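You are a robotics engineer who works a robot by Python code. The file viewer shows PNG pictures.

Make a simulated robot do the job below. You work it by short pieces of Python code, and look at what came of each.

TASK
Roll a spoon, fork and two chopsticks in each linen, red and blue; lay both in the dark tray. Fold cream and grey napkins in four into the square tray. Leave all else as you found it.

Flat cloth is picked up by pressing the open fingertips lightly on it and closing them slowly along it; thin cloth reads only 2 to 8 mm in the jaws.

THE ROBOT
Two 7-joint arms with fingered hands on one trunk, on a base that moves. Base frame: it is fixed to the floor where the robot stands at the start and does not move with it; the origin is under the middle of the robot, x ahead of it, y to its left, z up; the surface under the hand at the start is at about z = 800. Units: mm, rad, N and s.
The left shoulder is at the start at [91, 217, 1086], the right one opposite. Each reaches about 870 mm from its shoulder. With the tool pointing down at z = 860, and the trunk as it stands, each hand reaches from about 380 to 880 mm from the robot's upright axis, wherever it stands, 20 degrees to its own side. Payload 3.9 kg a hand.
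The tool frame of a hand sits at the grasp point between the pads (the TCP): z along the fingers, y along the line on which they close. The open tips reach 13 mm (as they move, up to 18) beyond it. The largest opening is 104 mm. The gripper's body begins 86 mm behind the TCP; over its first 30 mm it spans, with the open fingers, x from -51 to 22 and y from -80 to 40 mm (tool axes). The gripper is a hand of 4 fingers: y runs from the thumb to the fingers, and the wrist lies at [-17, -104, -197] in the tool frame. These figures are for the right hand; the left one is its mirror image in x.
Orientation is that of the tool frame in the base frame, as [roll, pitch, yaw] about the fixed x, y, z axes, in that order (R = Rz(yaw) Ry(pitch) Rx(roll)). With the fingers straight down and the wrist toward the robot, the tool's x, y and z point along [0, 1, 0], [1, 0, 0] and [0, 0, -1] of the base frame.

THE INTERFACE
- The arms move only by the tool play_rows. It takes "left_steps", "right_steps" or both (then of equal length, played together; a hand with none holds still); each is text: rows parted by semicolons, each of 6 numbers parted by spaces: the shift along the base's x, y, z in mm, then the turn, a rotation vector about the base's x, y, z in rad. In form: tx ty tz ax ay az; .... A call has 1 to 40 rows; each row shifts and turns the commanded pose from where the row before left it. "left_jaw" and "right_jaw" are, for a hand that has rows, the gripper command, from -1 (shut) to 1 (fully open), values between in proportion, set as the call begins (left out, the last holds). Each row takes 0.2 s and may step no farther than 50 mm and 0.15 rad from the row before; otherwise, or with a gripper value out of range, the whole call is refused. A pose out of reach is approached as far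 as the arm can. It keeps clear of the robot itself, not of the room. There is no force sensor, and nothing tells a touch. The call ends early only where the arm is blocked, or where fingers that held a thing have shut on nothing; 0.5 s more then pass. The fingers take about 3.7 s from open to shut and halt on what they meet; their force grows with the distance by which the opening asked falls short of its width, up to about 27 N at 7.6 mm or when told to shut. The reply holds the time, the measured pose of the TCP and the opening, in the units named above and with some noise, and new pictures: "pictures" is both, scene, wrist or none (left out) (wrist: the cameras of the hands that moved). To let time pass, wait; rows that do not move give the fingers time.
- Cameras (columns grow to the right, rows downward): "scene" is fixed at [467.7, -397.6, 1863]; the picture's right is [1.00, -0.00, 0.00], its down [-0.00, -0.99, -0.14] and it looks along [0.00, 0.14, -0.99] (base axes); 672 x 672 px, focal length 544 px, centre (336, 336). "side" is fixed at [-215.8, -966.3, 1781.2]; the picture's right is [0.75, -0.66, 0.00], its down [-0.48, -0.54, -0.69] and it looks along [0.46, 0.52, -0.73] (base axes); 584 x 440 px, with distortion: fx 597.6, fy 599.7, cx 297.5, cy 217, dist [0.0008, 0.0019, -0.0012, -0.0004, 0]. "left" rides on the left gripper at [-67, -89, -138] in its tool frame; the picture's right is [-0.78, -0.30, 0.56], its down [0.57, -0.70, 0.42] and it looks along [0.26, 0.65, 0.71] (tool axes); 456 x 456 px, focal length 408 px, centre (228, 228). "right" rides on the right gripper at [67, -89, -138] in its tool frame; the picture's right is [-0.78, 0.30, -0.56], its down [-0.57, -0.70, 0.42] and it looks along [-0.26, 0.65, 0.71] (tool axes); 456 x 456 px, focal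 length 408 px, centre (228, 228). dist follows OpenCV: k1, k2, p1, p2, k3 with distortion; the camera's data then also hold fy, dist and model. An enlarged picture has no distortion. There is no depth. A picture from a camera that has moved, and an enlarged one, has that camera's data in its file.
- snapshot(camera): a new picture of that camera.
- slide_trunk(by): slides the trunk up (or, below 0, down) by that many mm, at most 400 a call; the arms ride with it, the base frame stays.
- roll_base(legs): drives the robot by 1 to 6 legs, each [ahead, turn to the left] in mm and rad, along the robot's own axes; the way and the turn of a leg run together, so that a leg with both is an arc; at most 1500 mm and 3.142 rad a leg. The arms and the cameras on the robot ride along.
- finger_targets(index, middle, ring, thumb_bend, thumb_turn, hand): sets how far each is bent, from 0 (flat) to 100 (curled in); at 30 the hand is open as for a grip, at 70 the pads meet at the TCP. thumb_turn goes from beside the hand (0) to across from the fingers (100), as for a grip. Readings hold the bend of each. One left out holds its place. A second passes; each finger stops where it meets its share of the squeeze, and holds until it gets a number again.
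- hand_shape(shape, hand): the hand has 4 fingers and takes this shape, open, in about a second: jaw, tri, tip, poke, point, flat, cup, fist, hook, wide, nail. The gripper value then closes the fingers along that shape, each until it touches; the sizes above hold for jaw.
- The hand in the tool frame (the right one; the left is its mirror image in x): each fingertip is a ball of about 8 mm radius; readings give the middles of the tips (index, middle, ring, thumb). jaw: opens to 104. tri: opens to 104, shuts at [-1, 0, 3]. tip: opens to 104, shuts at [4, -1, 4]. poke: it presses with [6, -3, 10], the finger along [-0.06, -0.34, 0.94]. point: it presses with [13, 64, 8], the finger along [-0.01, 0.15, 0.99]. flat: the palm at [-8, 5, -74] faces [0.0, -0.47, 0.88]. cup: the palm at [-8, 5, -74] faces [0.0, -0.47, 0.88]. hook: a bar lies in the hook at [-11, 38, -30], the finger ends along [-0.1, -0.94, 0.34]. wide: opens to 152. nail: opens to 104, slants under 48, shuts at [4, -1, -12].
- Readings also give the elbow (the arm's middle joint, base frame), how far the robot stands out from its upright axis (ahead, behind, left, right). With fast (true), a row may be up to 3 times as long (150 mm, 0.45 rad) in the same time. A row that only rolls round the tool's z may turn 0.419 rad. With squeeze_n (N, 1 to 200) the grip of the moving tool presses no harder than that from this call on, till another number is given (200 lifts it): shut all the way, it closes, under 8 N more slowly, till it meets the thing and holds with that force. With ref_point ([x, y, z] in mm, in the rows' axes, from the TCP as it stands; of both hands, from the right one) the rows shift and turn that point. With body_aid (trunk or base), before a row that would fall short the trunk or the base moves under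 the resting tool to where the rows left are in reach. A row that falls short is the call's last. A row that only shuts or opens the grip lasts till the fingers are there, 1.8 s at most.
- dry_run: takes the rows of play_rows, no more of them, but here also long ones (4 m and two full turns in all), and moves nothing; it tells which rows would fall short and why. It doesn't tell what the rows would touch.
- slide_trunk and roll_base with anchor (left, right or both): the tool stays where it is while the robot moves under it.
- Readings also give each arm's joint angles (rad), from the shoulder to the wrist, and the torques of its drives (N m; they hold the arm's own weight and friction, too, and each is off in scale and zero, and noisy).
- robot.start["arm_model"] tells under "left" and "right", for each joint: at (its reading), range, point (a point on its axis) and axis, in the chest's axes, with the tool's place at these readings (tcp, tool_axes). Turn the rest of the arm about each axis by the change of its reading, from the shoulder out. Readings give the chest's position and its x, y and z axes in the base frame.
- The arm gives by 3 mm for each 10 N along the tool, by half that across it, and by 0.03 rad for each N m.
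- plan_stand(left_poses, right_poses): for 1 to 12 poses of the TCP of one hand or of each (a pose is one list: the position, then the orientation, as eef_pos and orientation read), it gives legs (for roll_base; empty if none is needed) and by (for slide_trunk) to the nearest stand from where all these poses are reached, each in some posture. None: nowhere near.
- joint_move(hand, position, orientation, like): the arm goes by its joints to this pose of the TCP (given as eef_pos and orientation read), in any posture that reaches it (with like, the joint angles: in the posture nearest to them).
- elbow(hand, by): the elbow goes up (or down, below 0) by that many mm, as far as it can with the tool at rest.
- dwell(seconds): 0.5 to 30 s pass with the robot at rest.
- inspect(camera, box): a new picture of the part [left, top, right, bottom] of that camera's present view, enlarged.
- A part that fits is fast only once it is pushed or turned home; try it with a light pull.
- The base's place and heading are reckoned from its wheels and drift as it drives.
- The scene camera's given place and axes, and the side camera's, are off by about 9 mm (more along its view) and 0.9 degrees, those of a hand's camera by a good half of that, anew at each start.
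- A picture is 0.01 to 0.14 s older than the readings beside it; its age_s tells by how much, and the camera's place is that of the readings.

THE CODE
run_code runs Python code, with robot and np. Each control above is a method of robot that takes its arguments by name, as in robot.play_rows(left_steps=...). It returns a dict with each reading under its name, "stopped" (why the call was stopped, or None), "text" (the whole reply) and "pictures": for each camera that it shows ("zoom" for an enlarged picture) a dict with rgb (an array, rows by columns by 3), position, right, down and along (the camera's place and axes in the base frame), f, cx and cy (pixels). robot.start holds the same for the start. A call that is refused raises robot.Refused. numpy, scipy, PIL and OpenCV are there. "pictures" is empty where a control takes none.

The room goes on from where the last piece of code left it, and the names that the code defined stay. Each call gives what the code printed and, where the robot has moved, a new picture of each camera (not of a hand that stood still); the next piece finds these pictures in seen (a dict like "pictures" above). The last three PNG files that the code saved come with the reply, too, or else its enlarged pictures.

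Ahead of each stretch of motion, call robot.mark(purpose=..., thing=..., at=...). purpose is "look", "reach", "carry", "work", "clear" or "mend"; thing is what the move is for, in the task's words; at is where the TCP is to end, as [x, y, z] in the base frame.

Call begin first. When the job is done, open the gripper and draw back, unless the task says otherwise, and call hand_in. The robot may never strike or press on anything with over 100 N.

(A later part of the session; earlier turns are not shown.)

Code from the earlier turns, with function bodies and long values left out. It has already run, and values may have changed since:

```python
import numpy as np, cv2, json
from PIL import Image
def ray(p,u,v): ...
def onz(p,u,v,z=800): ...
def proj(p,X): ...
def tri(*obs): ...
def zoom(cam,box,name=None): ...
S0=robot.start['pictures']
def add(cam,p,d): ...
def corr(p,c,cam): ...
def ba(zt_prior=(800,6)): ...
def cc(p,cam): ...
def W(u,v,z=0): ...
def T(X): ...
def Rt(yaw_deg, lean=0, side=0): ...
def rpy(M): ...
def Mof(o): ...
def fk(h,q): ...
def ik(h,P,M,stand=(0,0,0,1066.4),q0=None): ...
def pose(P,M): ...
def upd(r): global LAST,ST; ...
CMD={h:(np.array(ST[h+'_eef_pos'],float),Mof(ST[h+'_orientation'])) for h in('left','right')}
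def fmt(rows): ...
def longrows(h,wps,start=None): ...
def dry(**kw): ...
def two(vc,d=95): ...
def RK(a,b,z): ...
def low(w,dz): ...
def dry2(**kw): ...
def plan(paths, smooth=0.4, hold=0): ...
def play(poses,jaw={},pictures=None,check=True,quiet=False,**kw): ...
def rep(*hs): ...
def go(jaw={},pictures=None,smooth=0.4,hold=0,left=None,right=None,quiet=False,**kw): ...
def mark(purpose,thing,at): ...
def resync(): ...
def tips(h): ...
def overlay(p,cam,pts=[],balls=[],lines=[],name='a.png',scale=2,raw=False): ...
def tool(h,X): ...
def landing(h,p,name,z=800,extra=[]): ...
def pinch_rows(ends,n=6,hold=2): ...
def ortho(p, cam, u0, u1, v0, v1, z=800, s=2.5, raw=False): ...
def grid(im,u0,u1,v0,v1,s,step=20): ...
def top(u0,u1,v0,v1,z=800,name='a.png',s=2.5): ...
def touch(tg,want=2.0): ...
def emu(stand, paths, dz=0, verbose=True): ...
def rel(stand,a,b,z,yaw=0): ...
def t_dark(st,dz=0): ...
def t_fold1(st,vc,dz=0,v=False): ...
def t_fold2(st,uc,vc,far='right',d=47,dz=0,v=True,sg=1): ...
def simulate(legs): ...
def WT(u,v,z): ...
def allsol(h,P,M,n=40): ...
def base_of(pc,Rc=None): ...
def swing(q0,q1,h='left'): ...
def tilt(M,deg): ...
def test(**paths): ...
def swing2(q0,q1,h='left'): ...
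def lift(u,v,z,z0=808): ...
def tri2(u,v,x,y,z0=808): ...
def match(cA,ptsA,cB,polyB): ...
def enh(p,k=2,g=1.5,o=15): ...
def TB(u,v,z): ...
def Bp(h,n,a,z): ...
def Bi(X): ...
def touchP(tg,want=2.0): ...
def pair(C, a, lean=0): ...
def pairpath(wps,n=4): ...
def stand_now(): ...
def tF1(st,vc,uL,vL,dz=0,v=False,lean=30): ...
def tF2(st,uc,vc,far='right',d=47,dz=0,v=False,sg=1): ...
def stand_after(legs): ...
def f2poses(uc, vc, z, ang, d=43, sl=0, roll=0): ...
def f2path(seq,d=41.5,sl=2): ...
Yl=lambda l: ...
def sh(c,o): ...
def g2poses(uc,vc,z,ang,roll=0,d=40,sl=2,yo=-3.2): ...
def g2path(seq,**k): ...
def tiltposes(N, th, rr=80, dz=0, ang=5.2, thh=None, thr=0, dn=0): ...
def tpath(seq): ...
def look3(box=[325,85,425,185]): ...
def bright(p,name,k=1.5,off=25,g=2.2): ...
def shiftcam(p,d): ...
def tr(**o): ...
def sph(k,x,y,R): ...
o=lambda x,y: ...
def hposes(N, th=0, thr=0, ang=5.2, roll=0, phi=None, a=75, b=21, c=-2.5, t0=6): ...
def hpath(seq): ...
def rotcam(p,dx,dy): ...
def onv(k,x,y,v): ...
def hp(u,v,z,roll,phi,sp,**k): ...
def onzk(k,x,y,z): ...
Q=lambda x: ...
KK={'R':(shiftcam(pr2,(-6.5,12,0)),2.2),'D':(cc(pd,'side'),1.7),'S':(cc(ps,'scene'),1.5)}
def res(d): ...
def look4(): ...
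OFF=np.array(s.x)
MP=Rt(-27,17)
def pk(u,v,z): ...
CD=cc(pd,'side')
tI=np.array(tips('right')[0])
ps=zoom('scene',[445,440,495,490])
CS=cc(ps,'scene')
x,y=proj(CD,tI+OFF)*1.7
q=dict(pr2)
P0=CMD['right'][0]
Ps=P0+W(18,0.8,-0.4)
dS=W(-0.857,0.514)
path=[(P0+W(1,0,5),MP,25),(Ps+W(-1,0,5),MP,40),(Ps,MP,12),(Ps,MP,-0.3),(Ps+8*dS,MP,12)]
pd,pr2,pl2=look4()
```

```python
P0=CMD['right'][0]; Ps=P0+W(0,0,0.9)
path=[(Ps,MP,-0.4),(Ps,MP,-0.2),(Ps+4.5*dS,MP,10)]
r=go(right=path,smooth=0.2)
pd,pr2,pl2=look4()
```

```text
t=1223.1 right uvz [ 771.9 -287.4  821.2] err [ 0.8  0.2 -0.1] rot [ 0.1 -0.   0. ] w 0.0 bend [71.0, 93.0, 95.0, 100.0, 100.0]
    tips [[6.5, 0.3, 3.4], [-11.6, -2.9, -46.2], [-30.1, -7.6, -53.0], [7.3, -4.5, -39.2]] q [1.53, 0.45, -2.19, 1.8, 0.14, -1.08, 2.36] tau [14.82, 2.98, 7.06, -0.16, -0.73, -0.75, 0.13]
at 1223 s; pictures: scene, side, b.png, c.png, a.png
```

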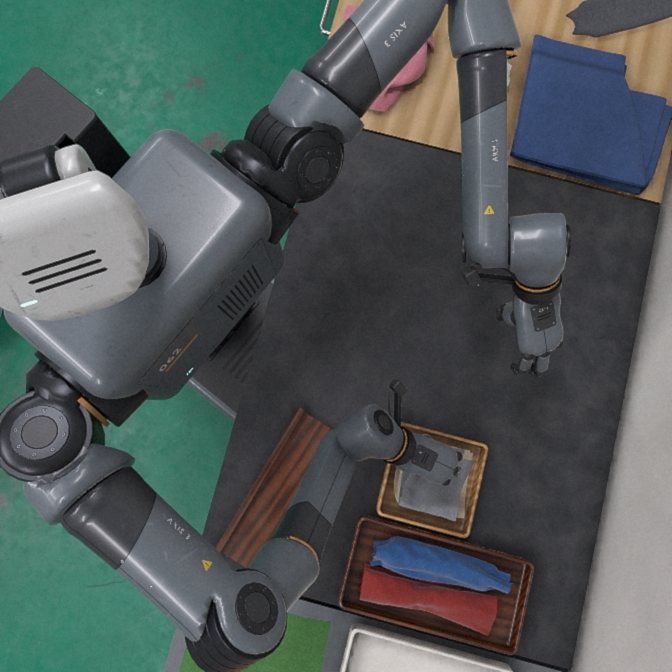

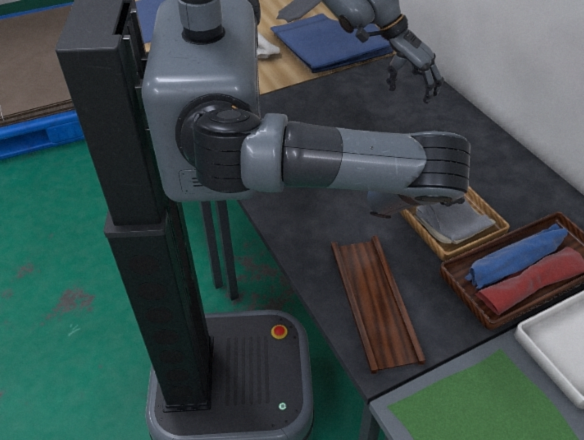

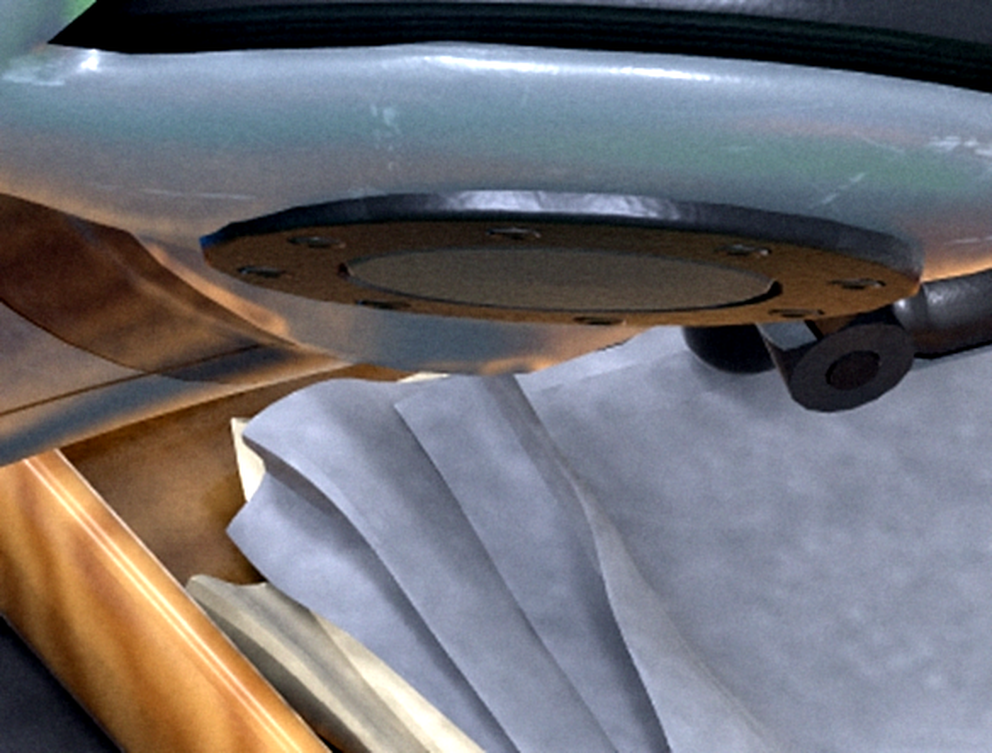

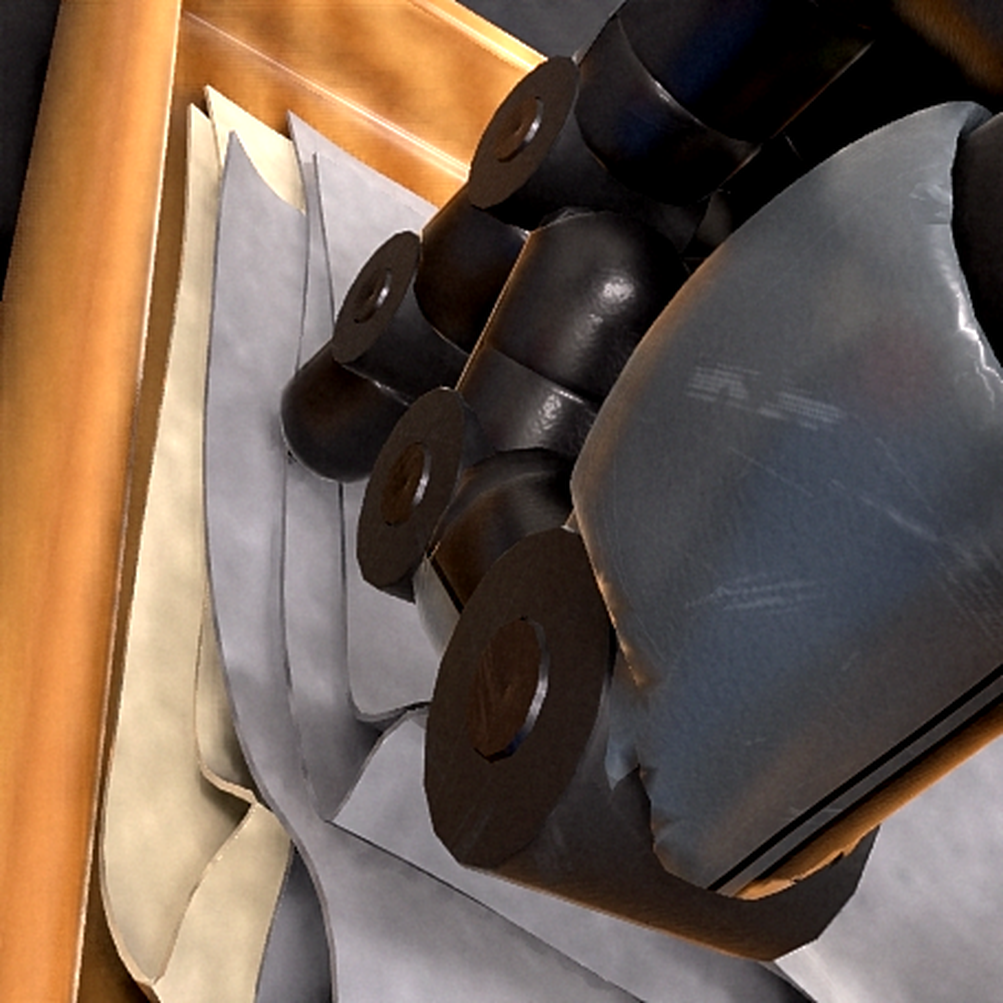

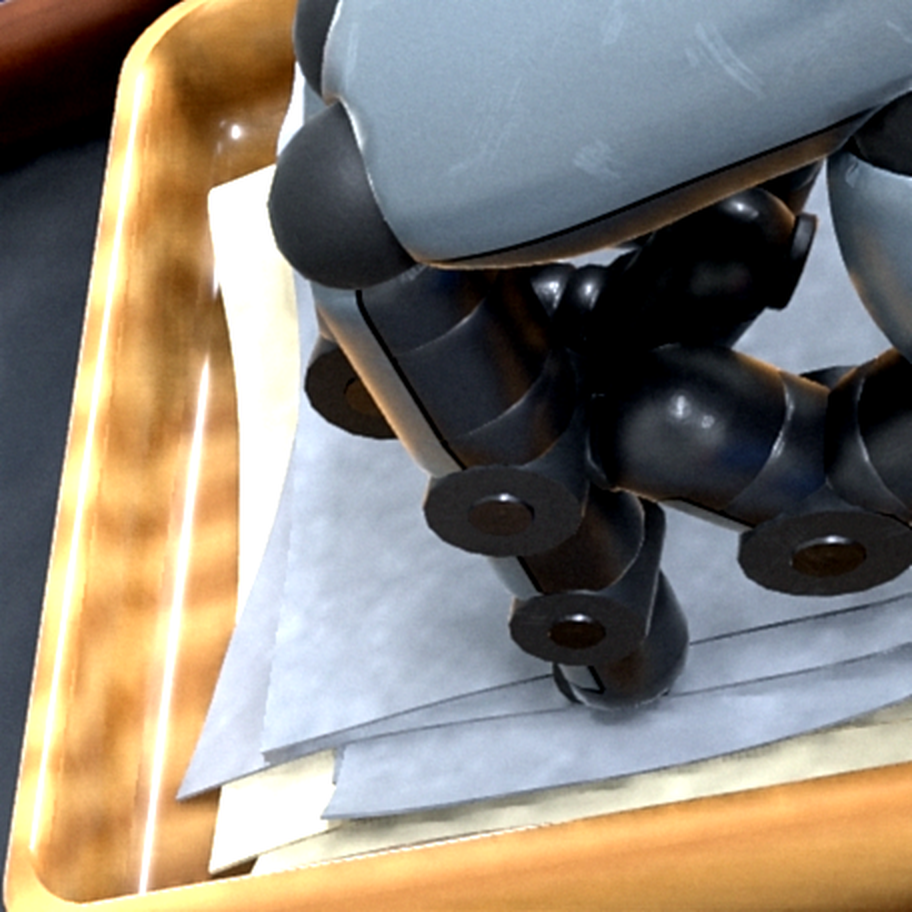

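```python
P0=CMD['right'][0]; Ps=P0+W(0,0,-0.8)
path=[(Ps,MP,-0.4),(Ps,MP,-0.2),(Ps+5*dS,MP,10)]
r=go(right=path,smooth=0.2)
pd,pr2,pl2=look4()
```

```text
t=1224.8 right uvz [ 766.9 -284.9  820.2] err [ 0.1  0.1 -0.3] rot [ 0.1 -0.   0. ] w 0.0 bend [71.0, 93.0, 95.0, 100.0, 100.0]
    tips [[6.5, 0.3, 3.4], [-11.6, -2.9, -46.2], [-30.1, -7.6, -53.0], [7.3, -4.5, -39.2]] q [1.52, 0.45, -2.19, 1.81, 0.13, -1.1, 2.36] tau [14.64, 4.51, 6.47, -0.18, -0.87, -0.74, 0.05]
at 1225 s; pictures: scene, right, side, b.png, c.png, a.png
```

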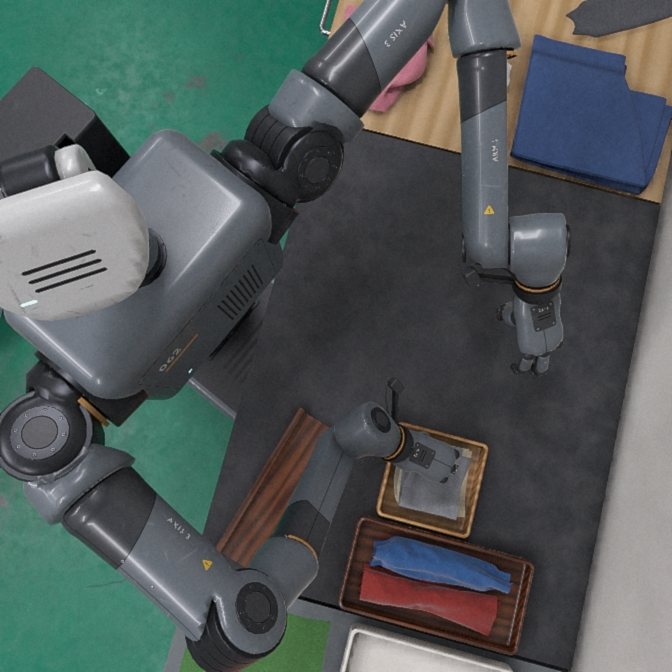

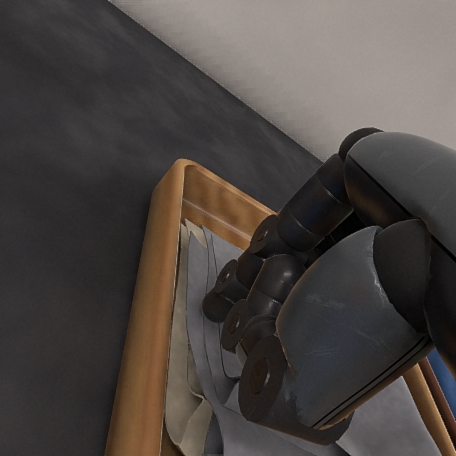

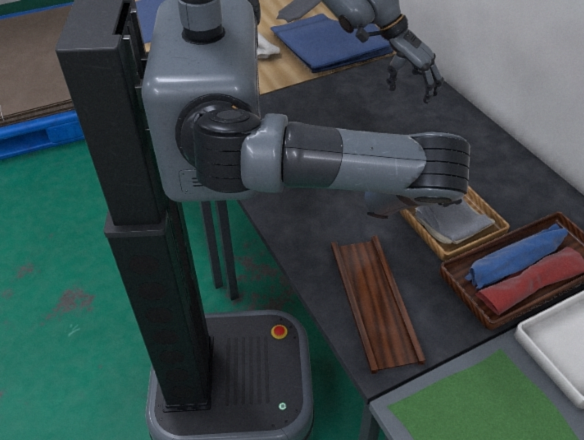

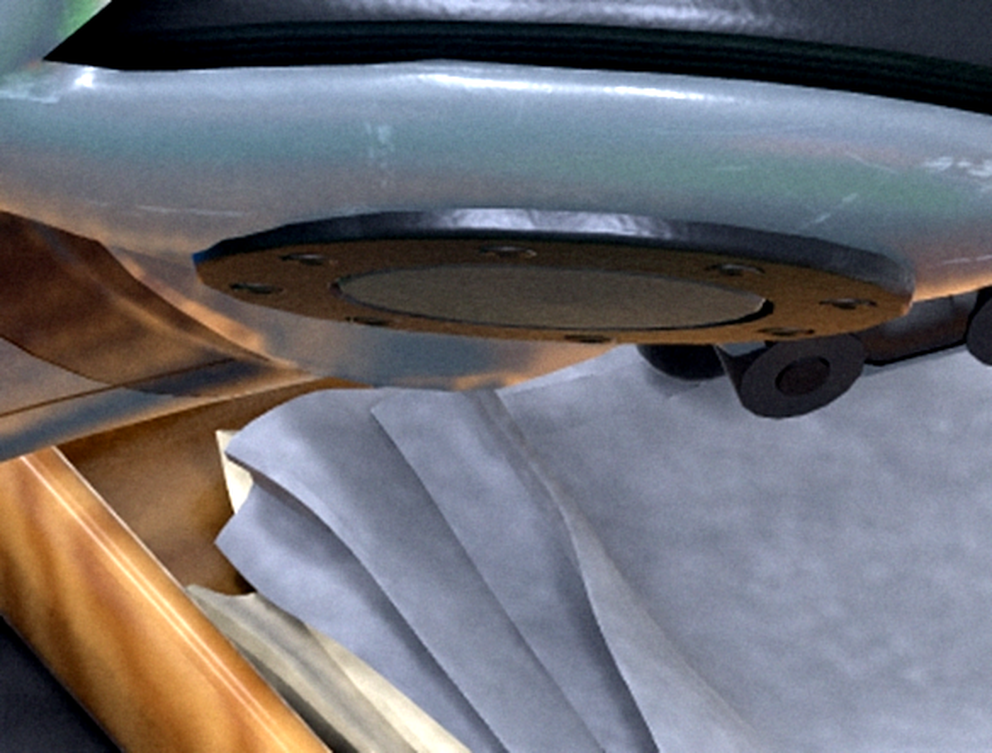

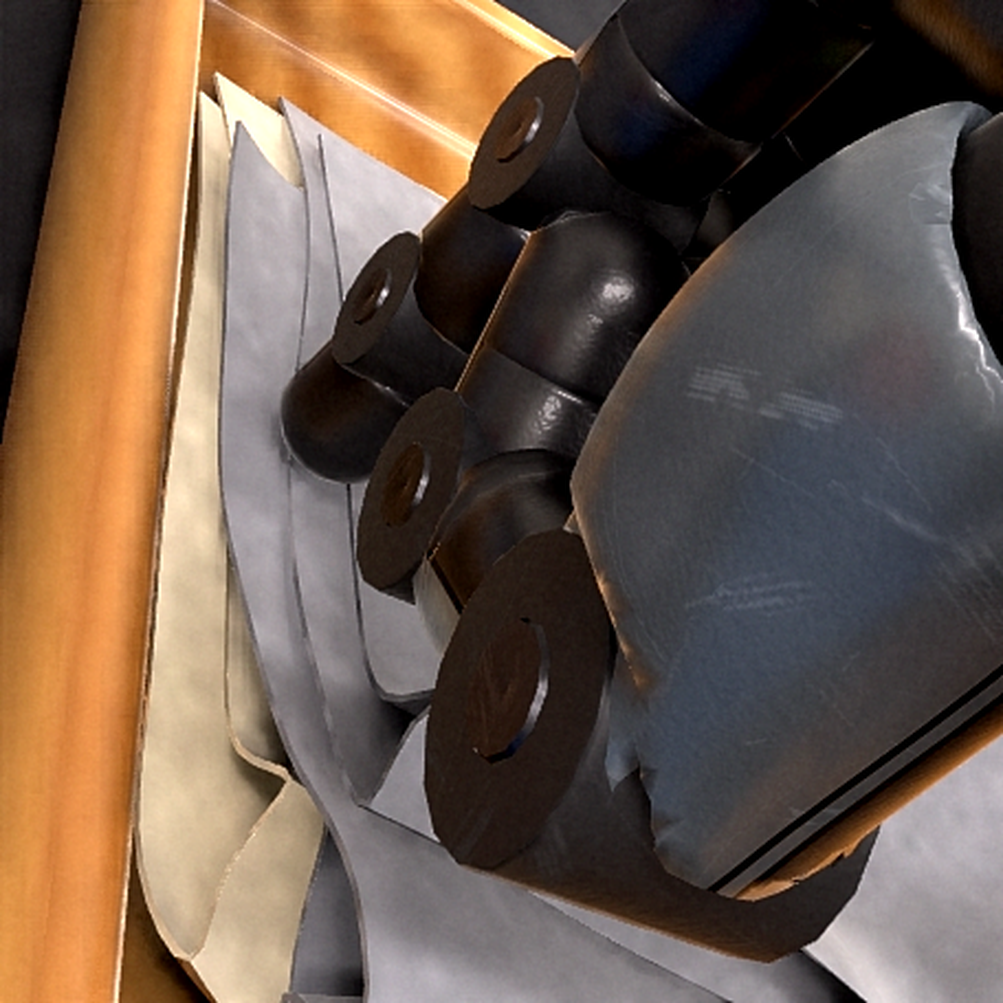

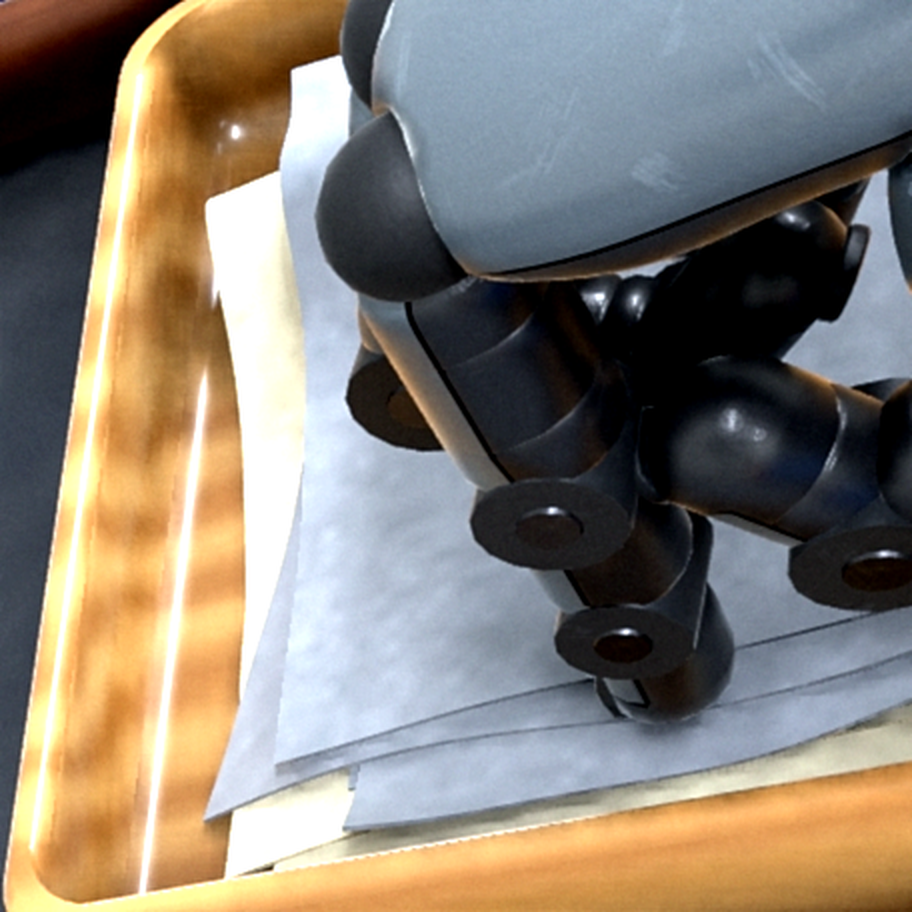

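```python
P0=CMD['right'][0]
path=[(P0+W(0,0,14),MP,35),(P0+W(-25,-5,70),Rt(-22,12),100),(W(655,-290,935),Rt(-10,10),130)]
if test(right=path):
    mark('clear','grey napkin',path[-1][0])
    r=go(right=path,pictures='wrist')
    im,_,_=top(660,860,-420,-220,z=815,name='a.png',s=4.5)
    pd=zoom('side',[395,170,515,265]); bright(pd,'b.png',1.7,25,1.9)
    pr2=robot.snapshot(camera='right')['pictures']['right']; bright(pr2,'c.png',2,20,1.8)
```

```text
11 every row is in reach
t=1227.4 right uvz [ 655.2 -289.2  934.5] err [ 0.2  0.8 -0.5] rot [-0.1 -0.1 -0.1] w 0.0 bend [71.0, 93.0, 95.0, 100.0, 100.0]
    tips [[6.5, 0.3, 3.4], [-11.6, -2.9, -46.2], [-30.1, -7.6, -53.0], [7.3, -4.5, -39.2]] q [1.84, 0.89, -2.28, 2.4, 0.09, -0.92, 2.15] tau [13.08, 3.55, 5.59, 0.55, -0.8, -0.41, 0.1]
at 1227 s; pictures: scene, right, side, a.png, b.png, c.png
```

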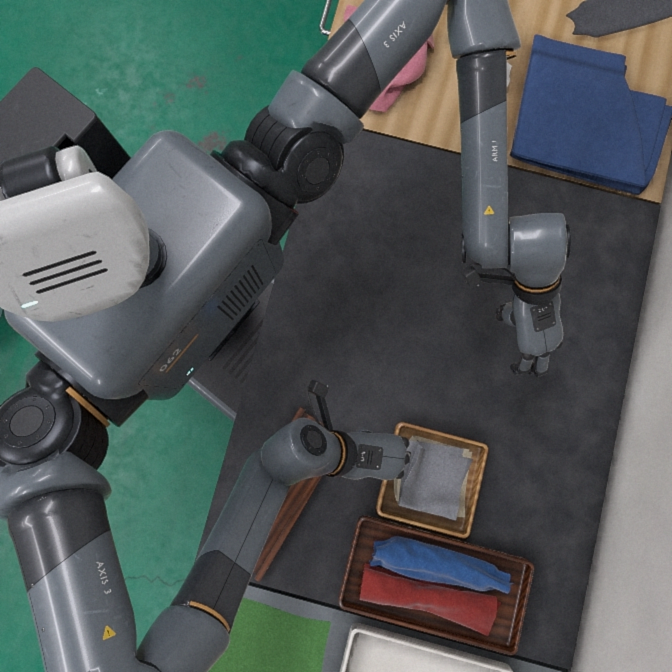

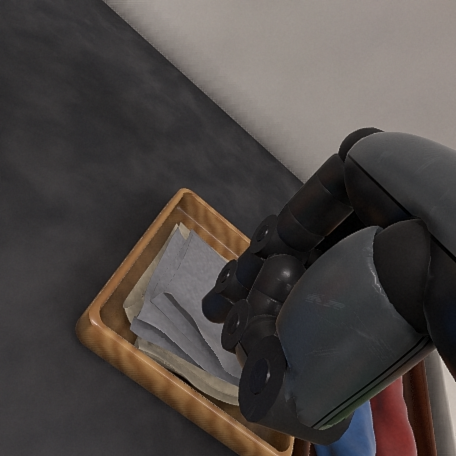

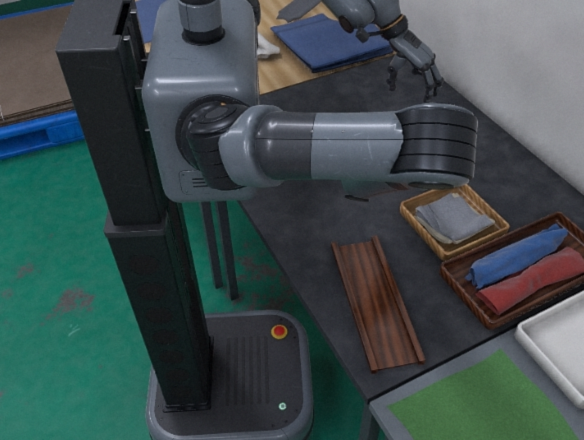

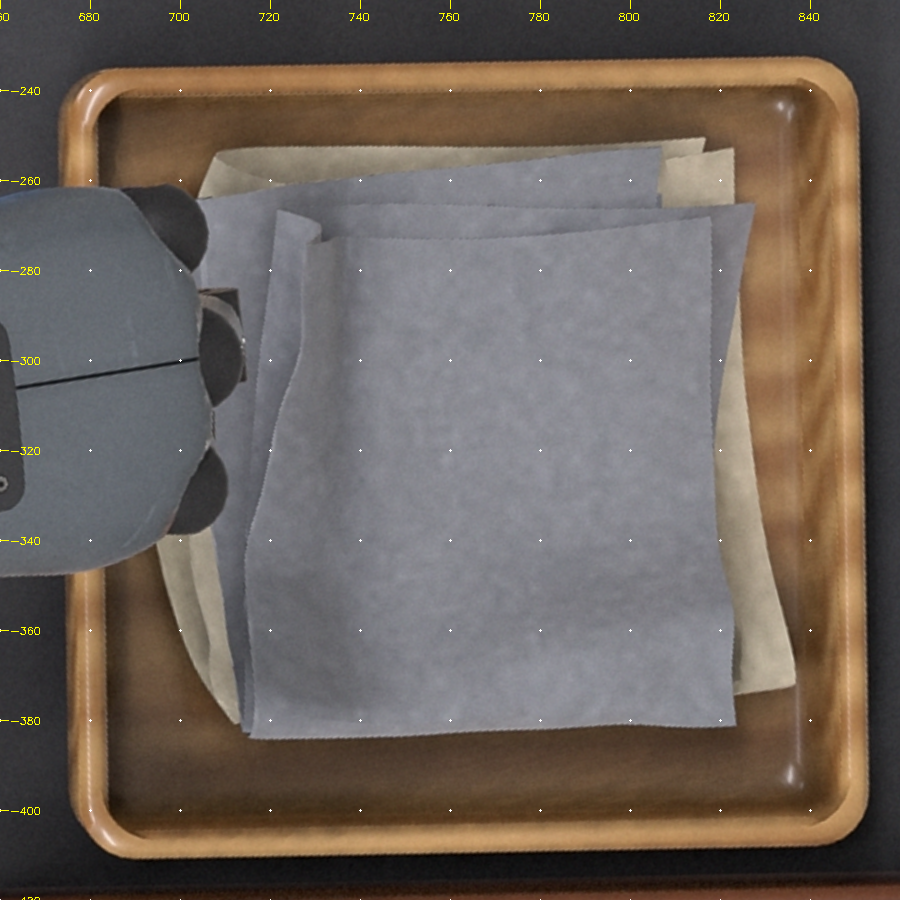

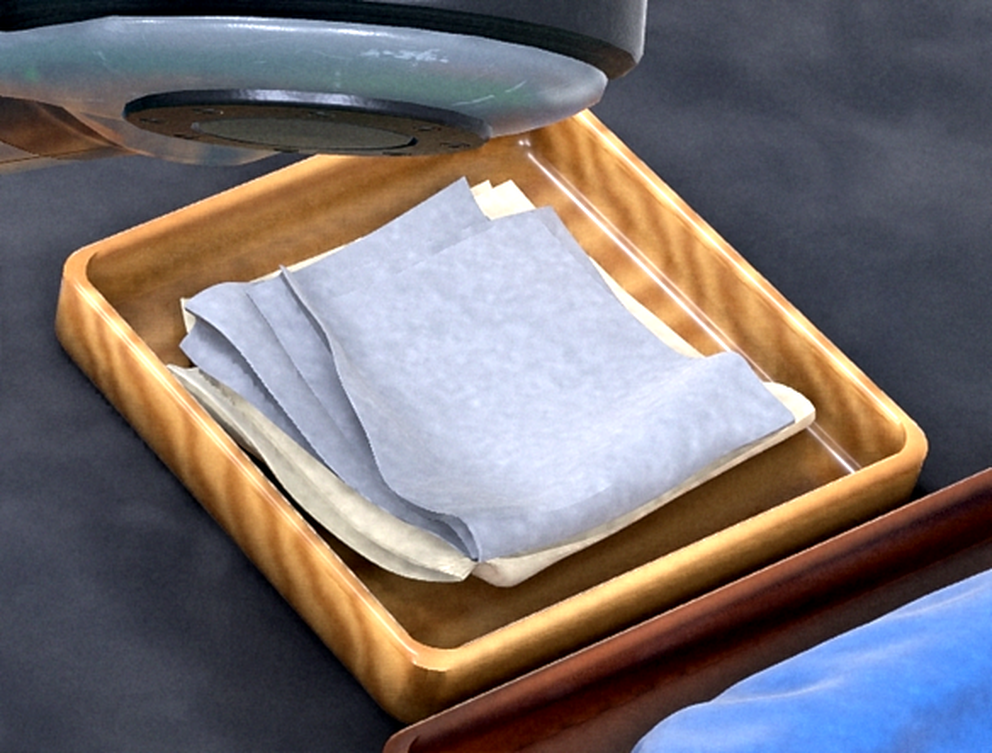

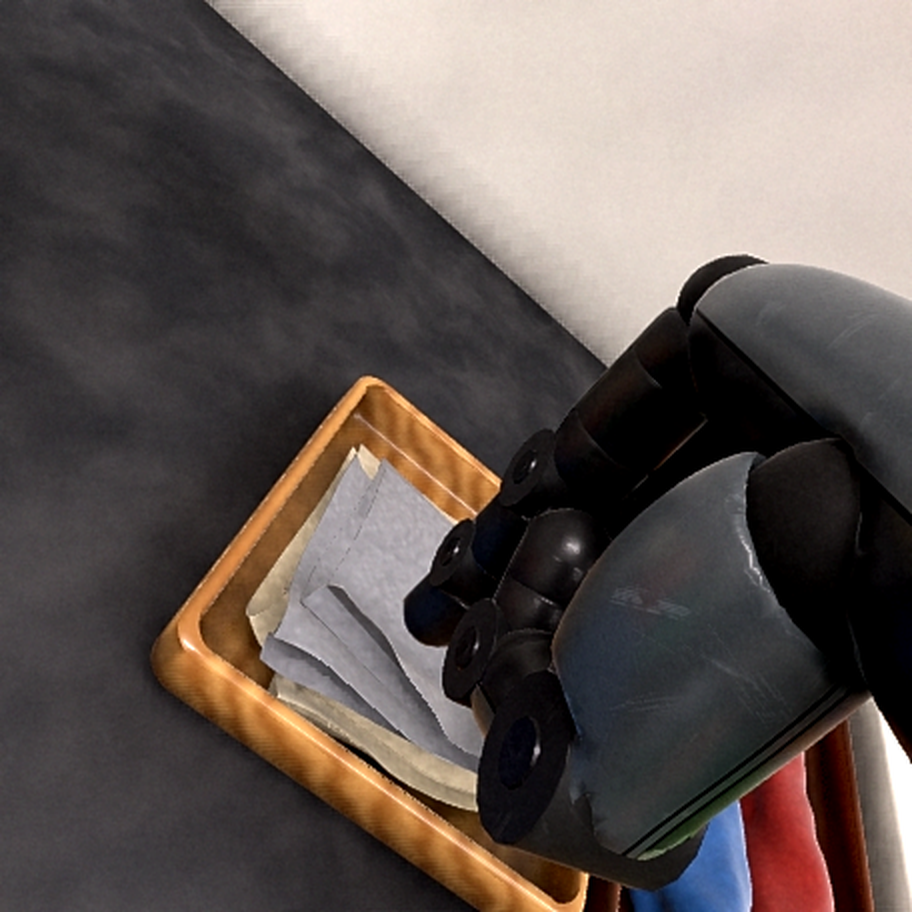

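```python
mark('clear','grey napkin',W(660,-250,985))
r=upd(robot.hand_shape(shape='jaw',hand='right')); resync()
for tgt in(W(650,-215,985),W(665,-225,985),W(670,-260,985)):
    Rp=[(tgt,Rt(0,8),110)]; Lp=[(CMD['left'][0]+W(0,20,10),CMD['left'][1],60)]
    if test(left=Lp,right=Rp): break
r=go(left=Lp,right=Rp,jaw={'left':104,'right':104},hold=2)
a=S0['scene']['rgb']; b=robot.snapshot(camera='scene')['pictures']['scene']['rgb']
Image.fromarray(np.hstack([a,b])).save('a.png')
a=S0['side']['rgb']; b=robot.snapshot(camera='side')['pictures']['side']['rgb']
Image.fromarray(np.hstack([a,b])).save('b.png')
im,_,_=top(630,1000,-600,-215,z=820,name='c.png',s=2.7)
```

```text
7 every row is in reach
t=1230.8 left uvz [800.6 -48.9 985.1] err [-0.2  0.   0.1] rot [-0.  0. -0.] w 96.0 bend [30.0, 30.0, 95.0, 36.0, 98.0]
    tips [[-11.6, 59.4, 2.5], [10.6, 58.9, 4.2], [30.1, -6.9, -53.9], [-0.1, -59.7, 1.1]] q [0.55, 2.0, -0.86, 2.43, 1.4, -0.45, 0.36] tau [8.63, 8.24, 7.77, -1.17, -0.87, 0.6, 0.0]
t=1230.8 right uvz [ 649.6 -215.6  985.4] err [-0.4 -0.6  0.4] rot [ 0.3 -0.3 -0.2] w 102.8 bend [31.0, 30.0, 30.0, 30.0, 98.0]
    tips [[11.6, 57.2, 2.6], [-10.5, 59.8, 3.3], [-34.6, 60.3, 0.4], [0.7, -60.0, 1.3]] q [2.01, 0.8, -2.15, 2.44, 0.32, -0.82, 2.06] tau [11.85, 4.19, 6.11, -1.31, -0.97, -0.41, 0.14]
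at 1232 s; pictures: scene, right, left, side, a.png, b.png, c.png
```

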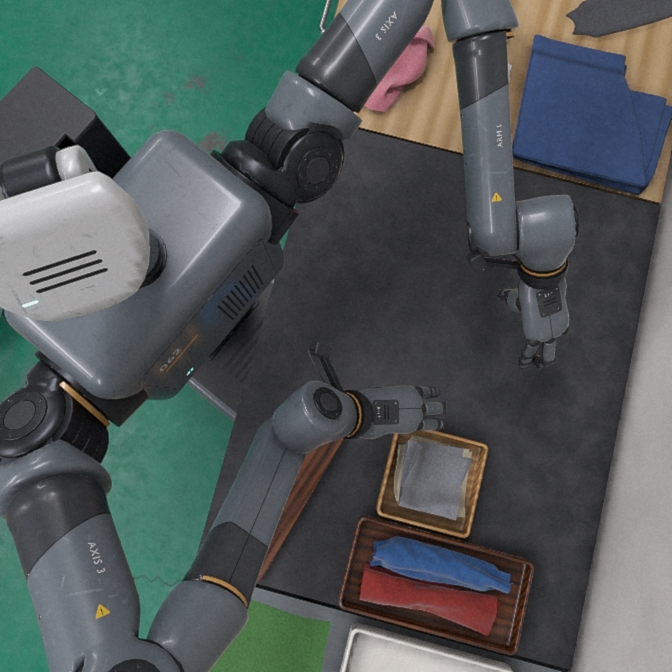

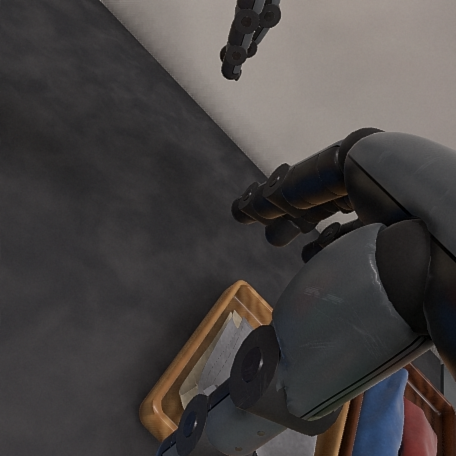

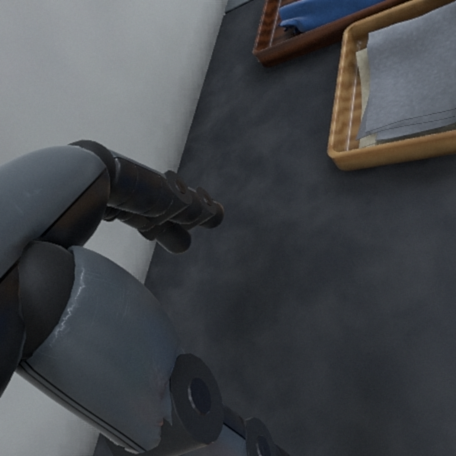

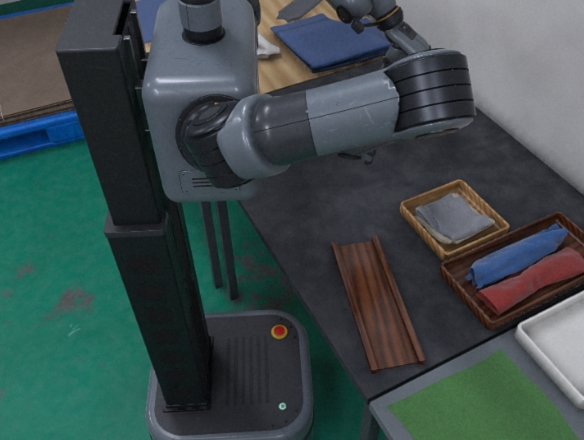

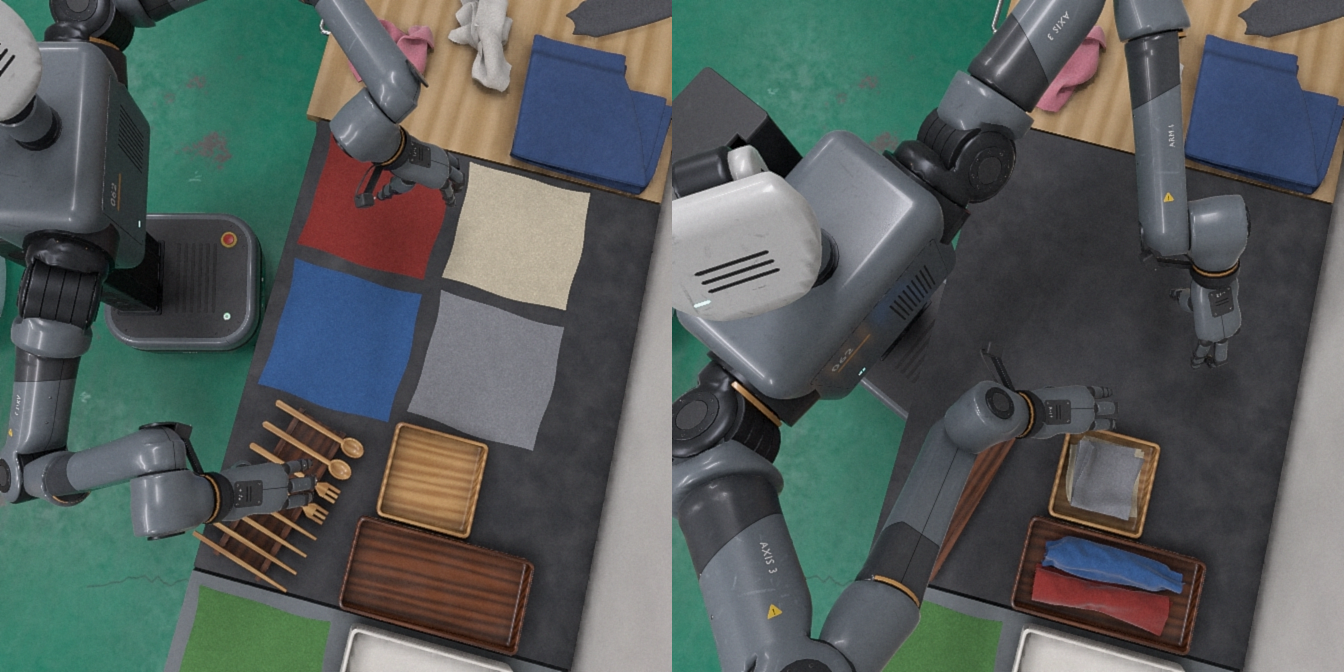

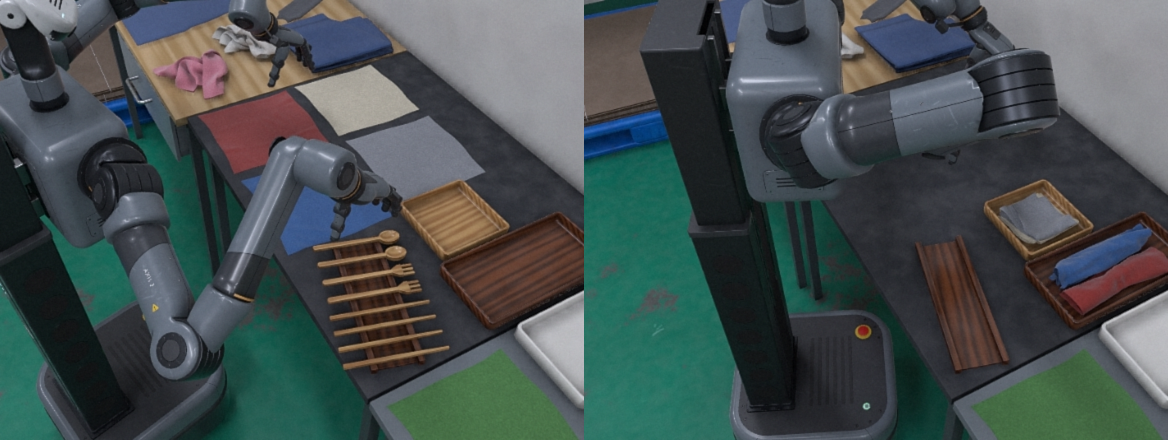

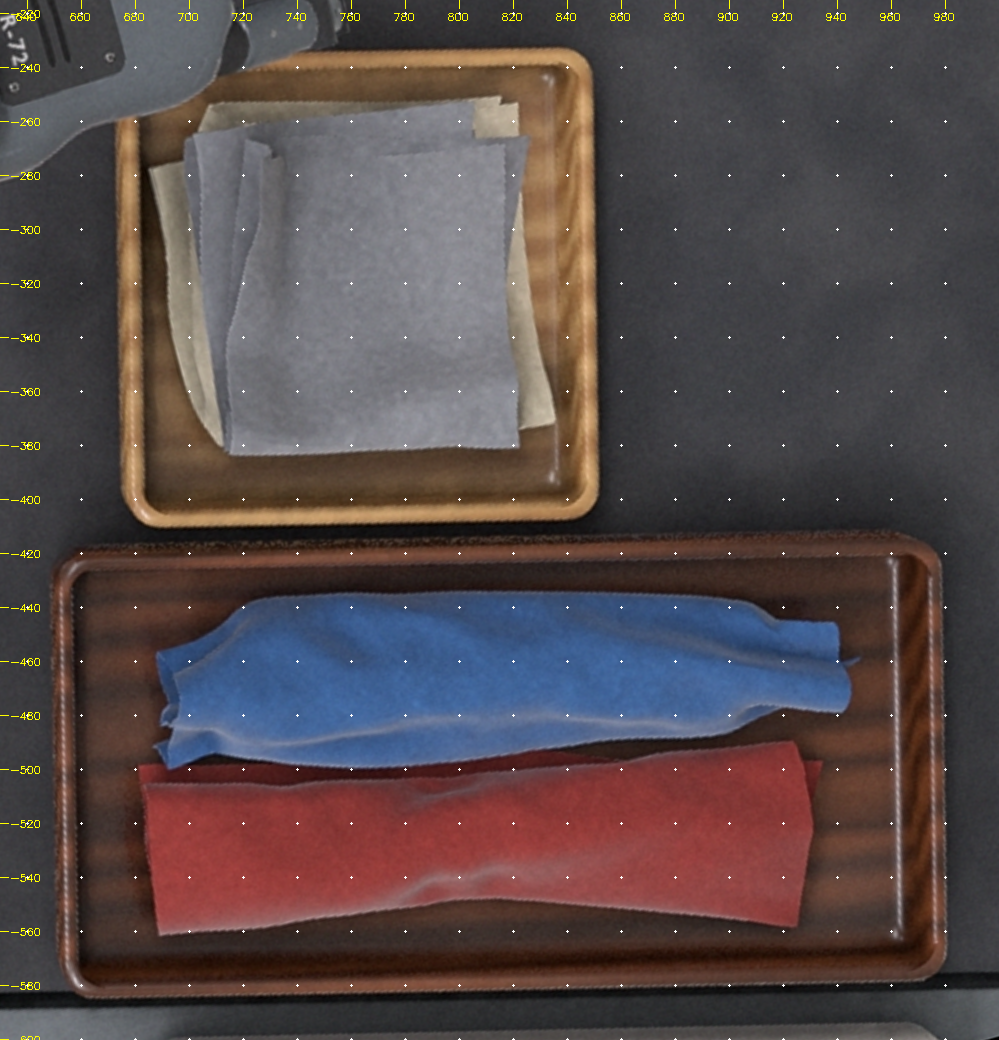

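Request:
hand_in()

```text
Handed in.
```

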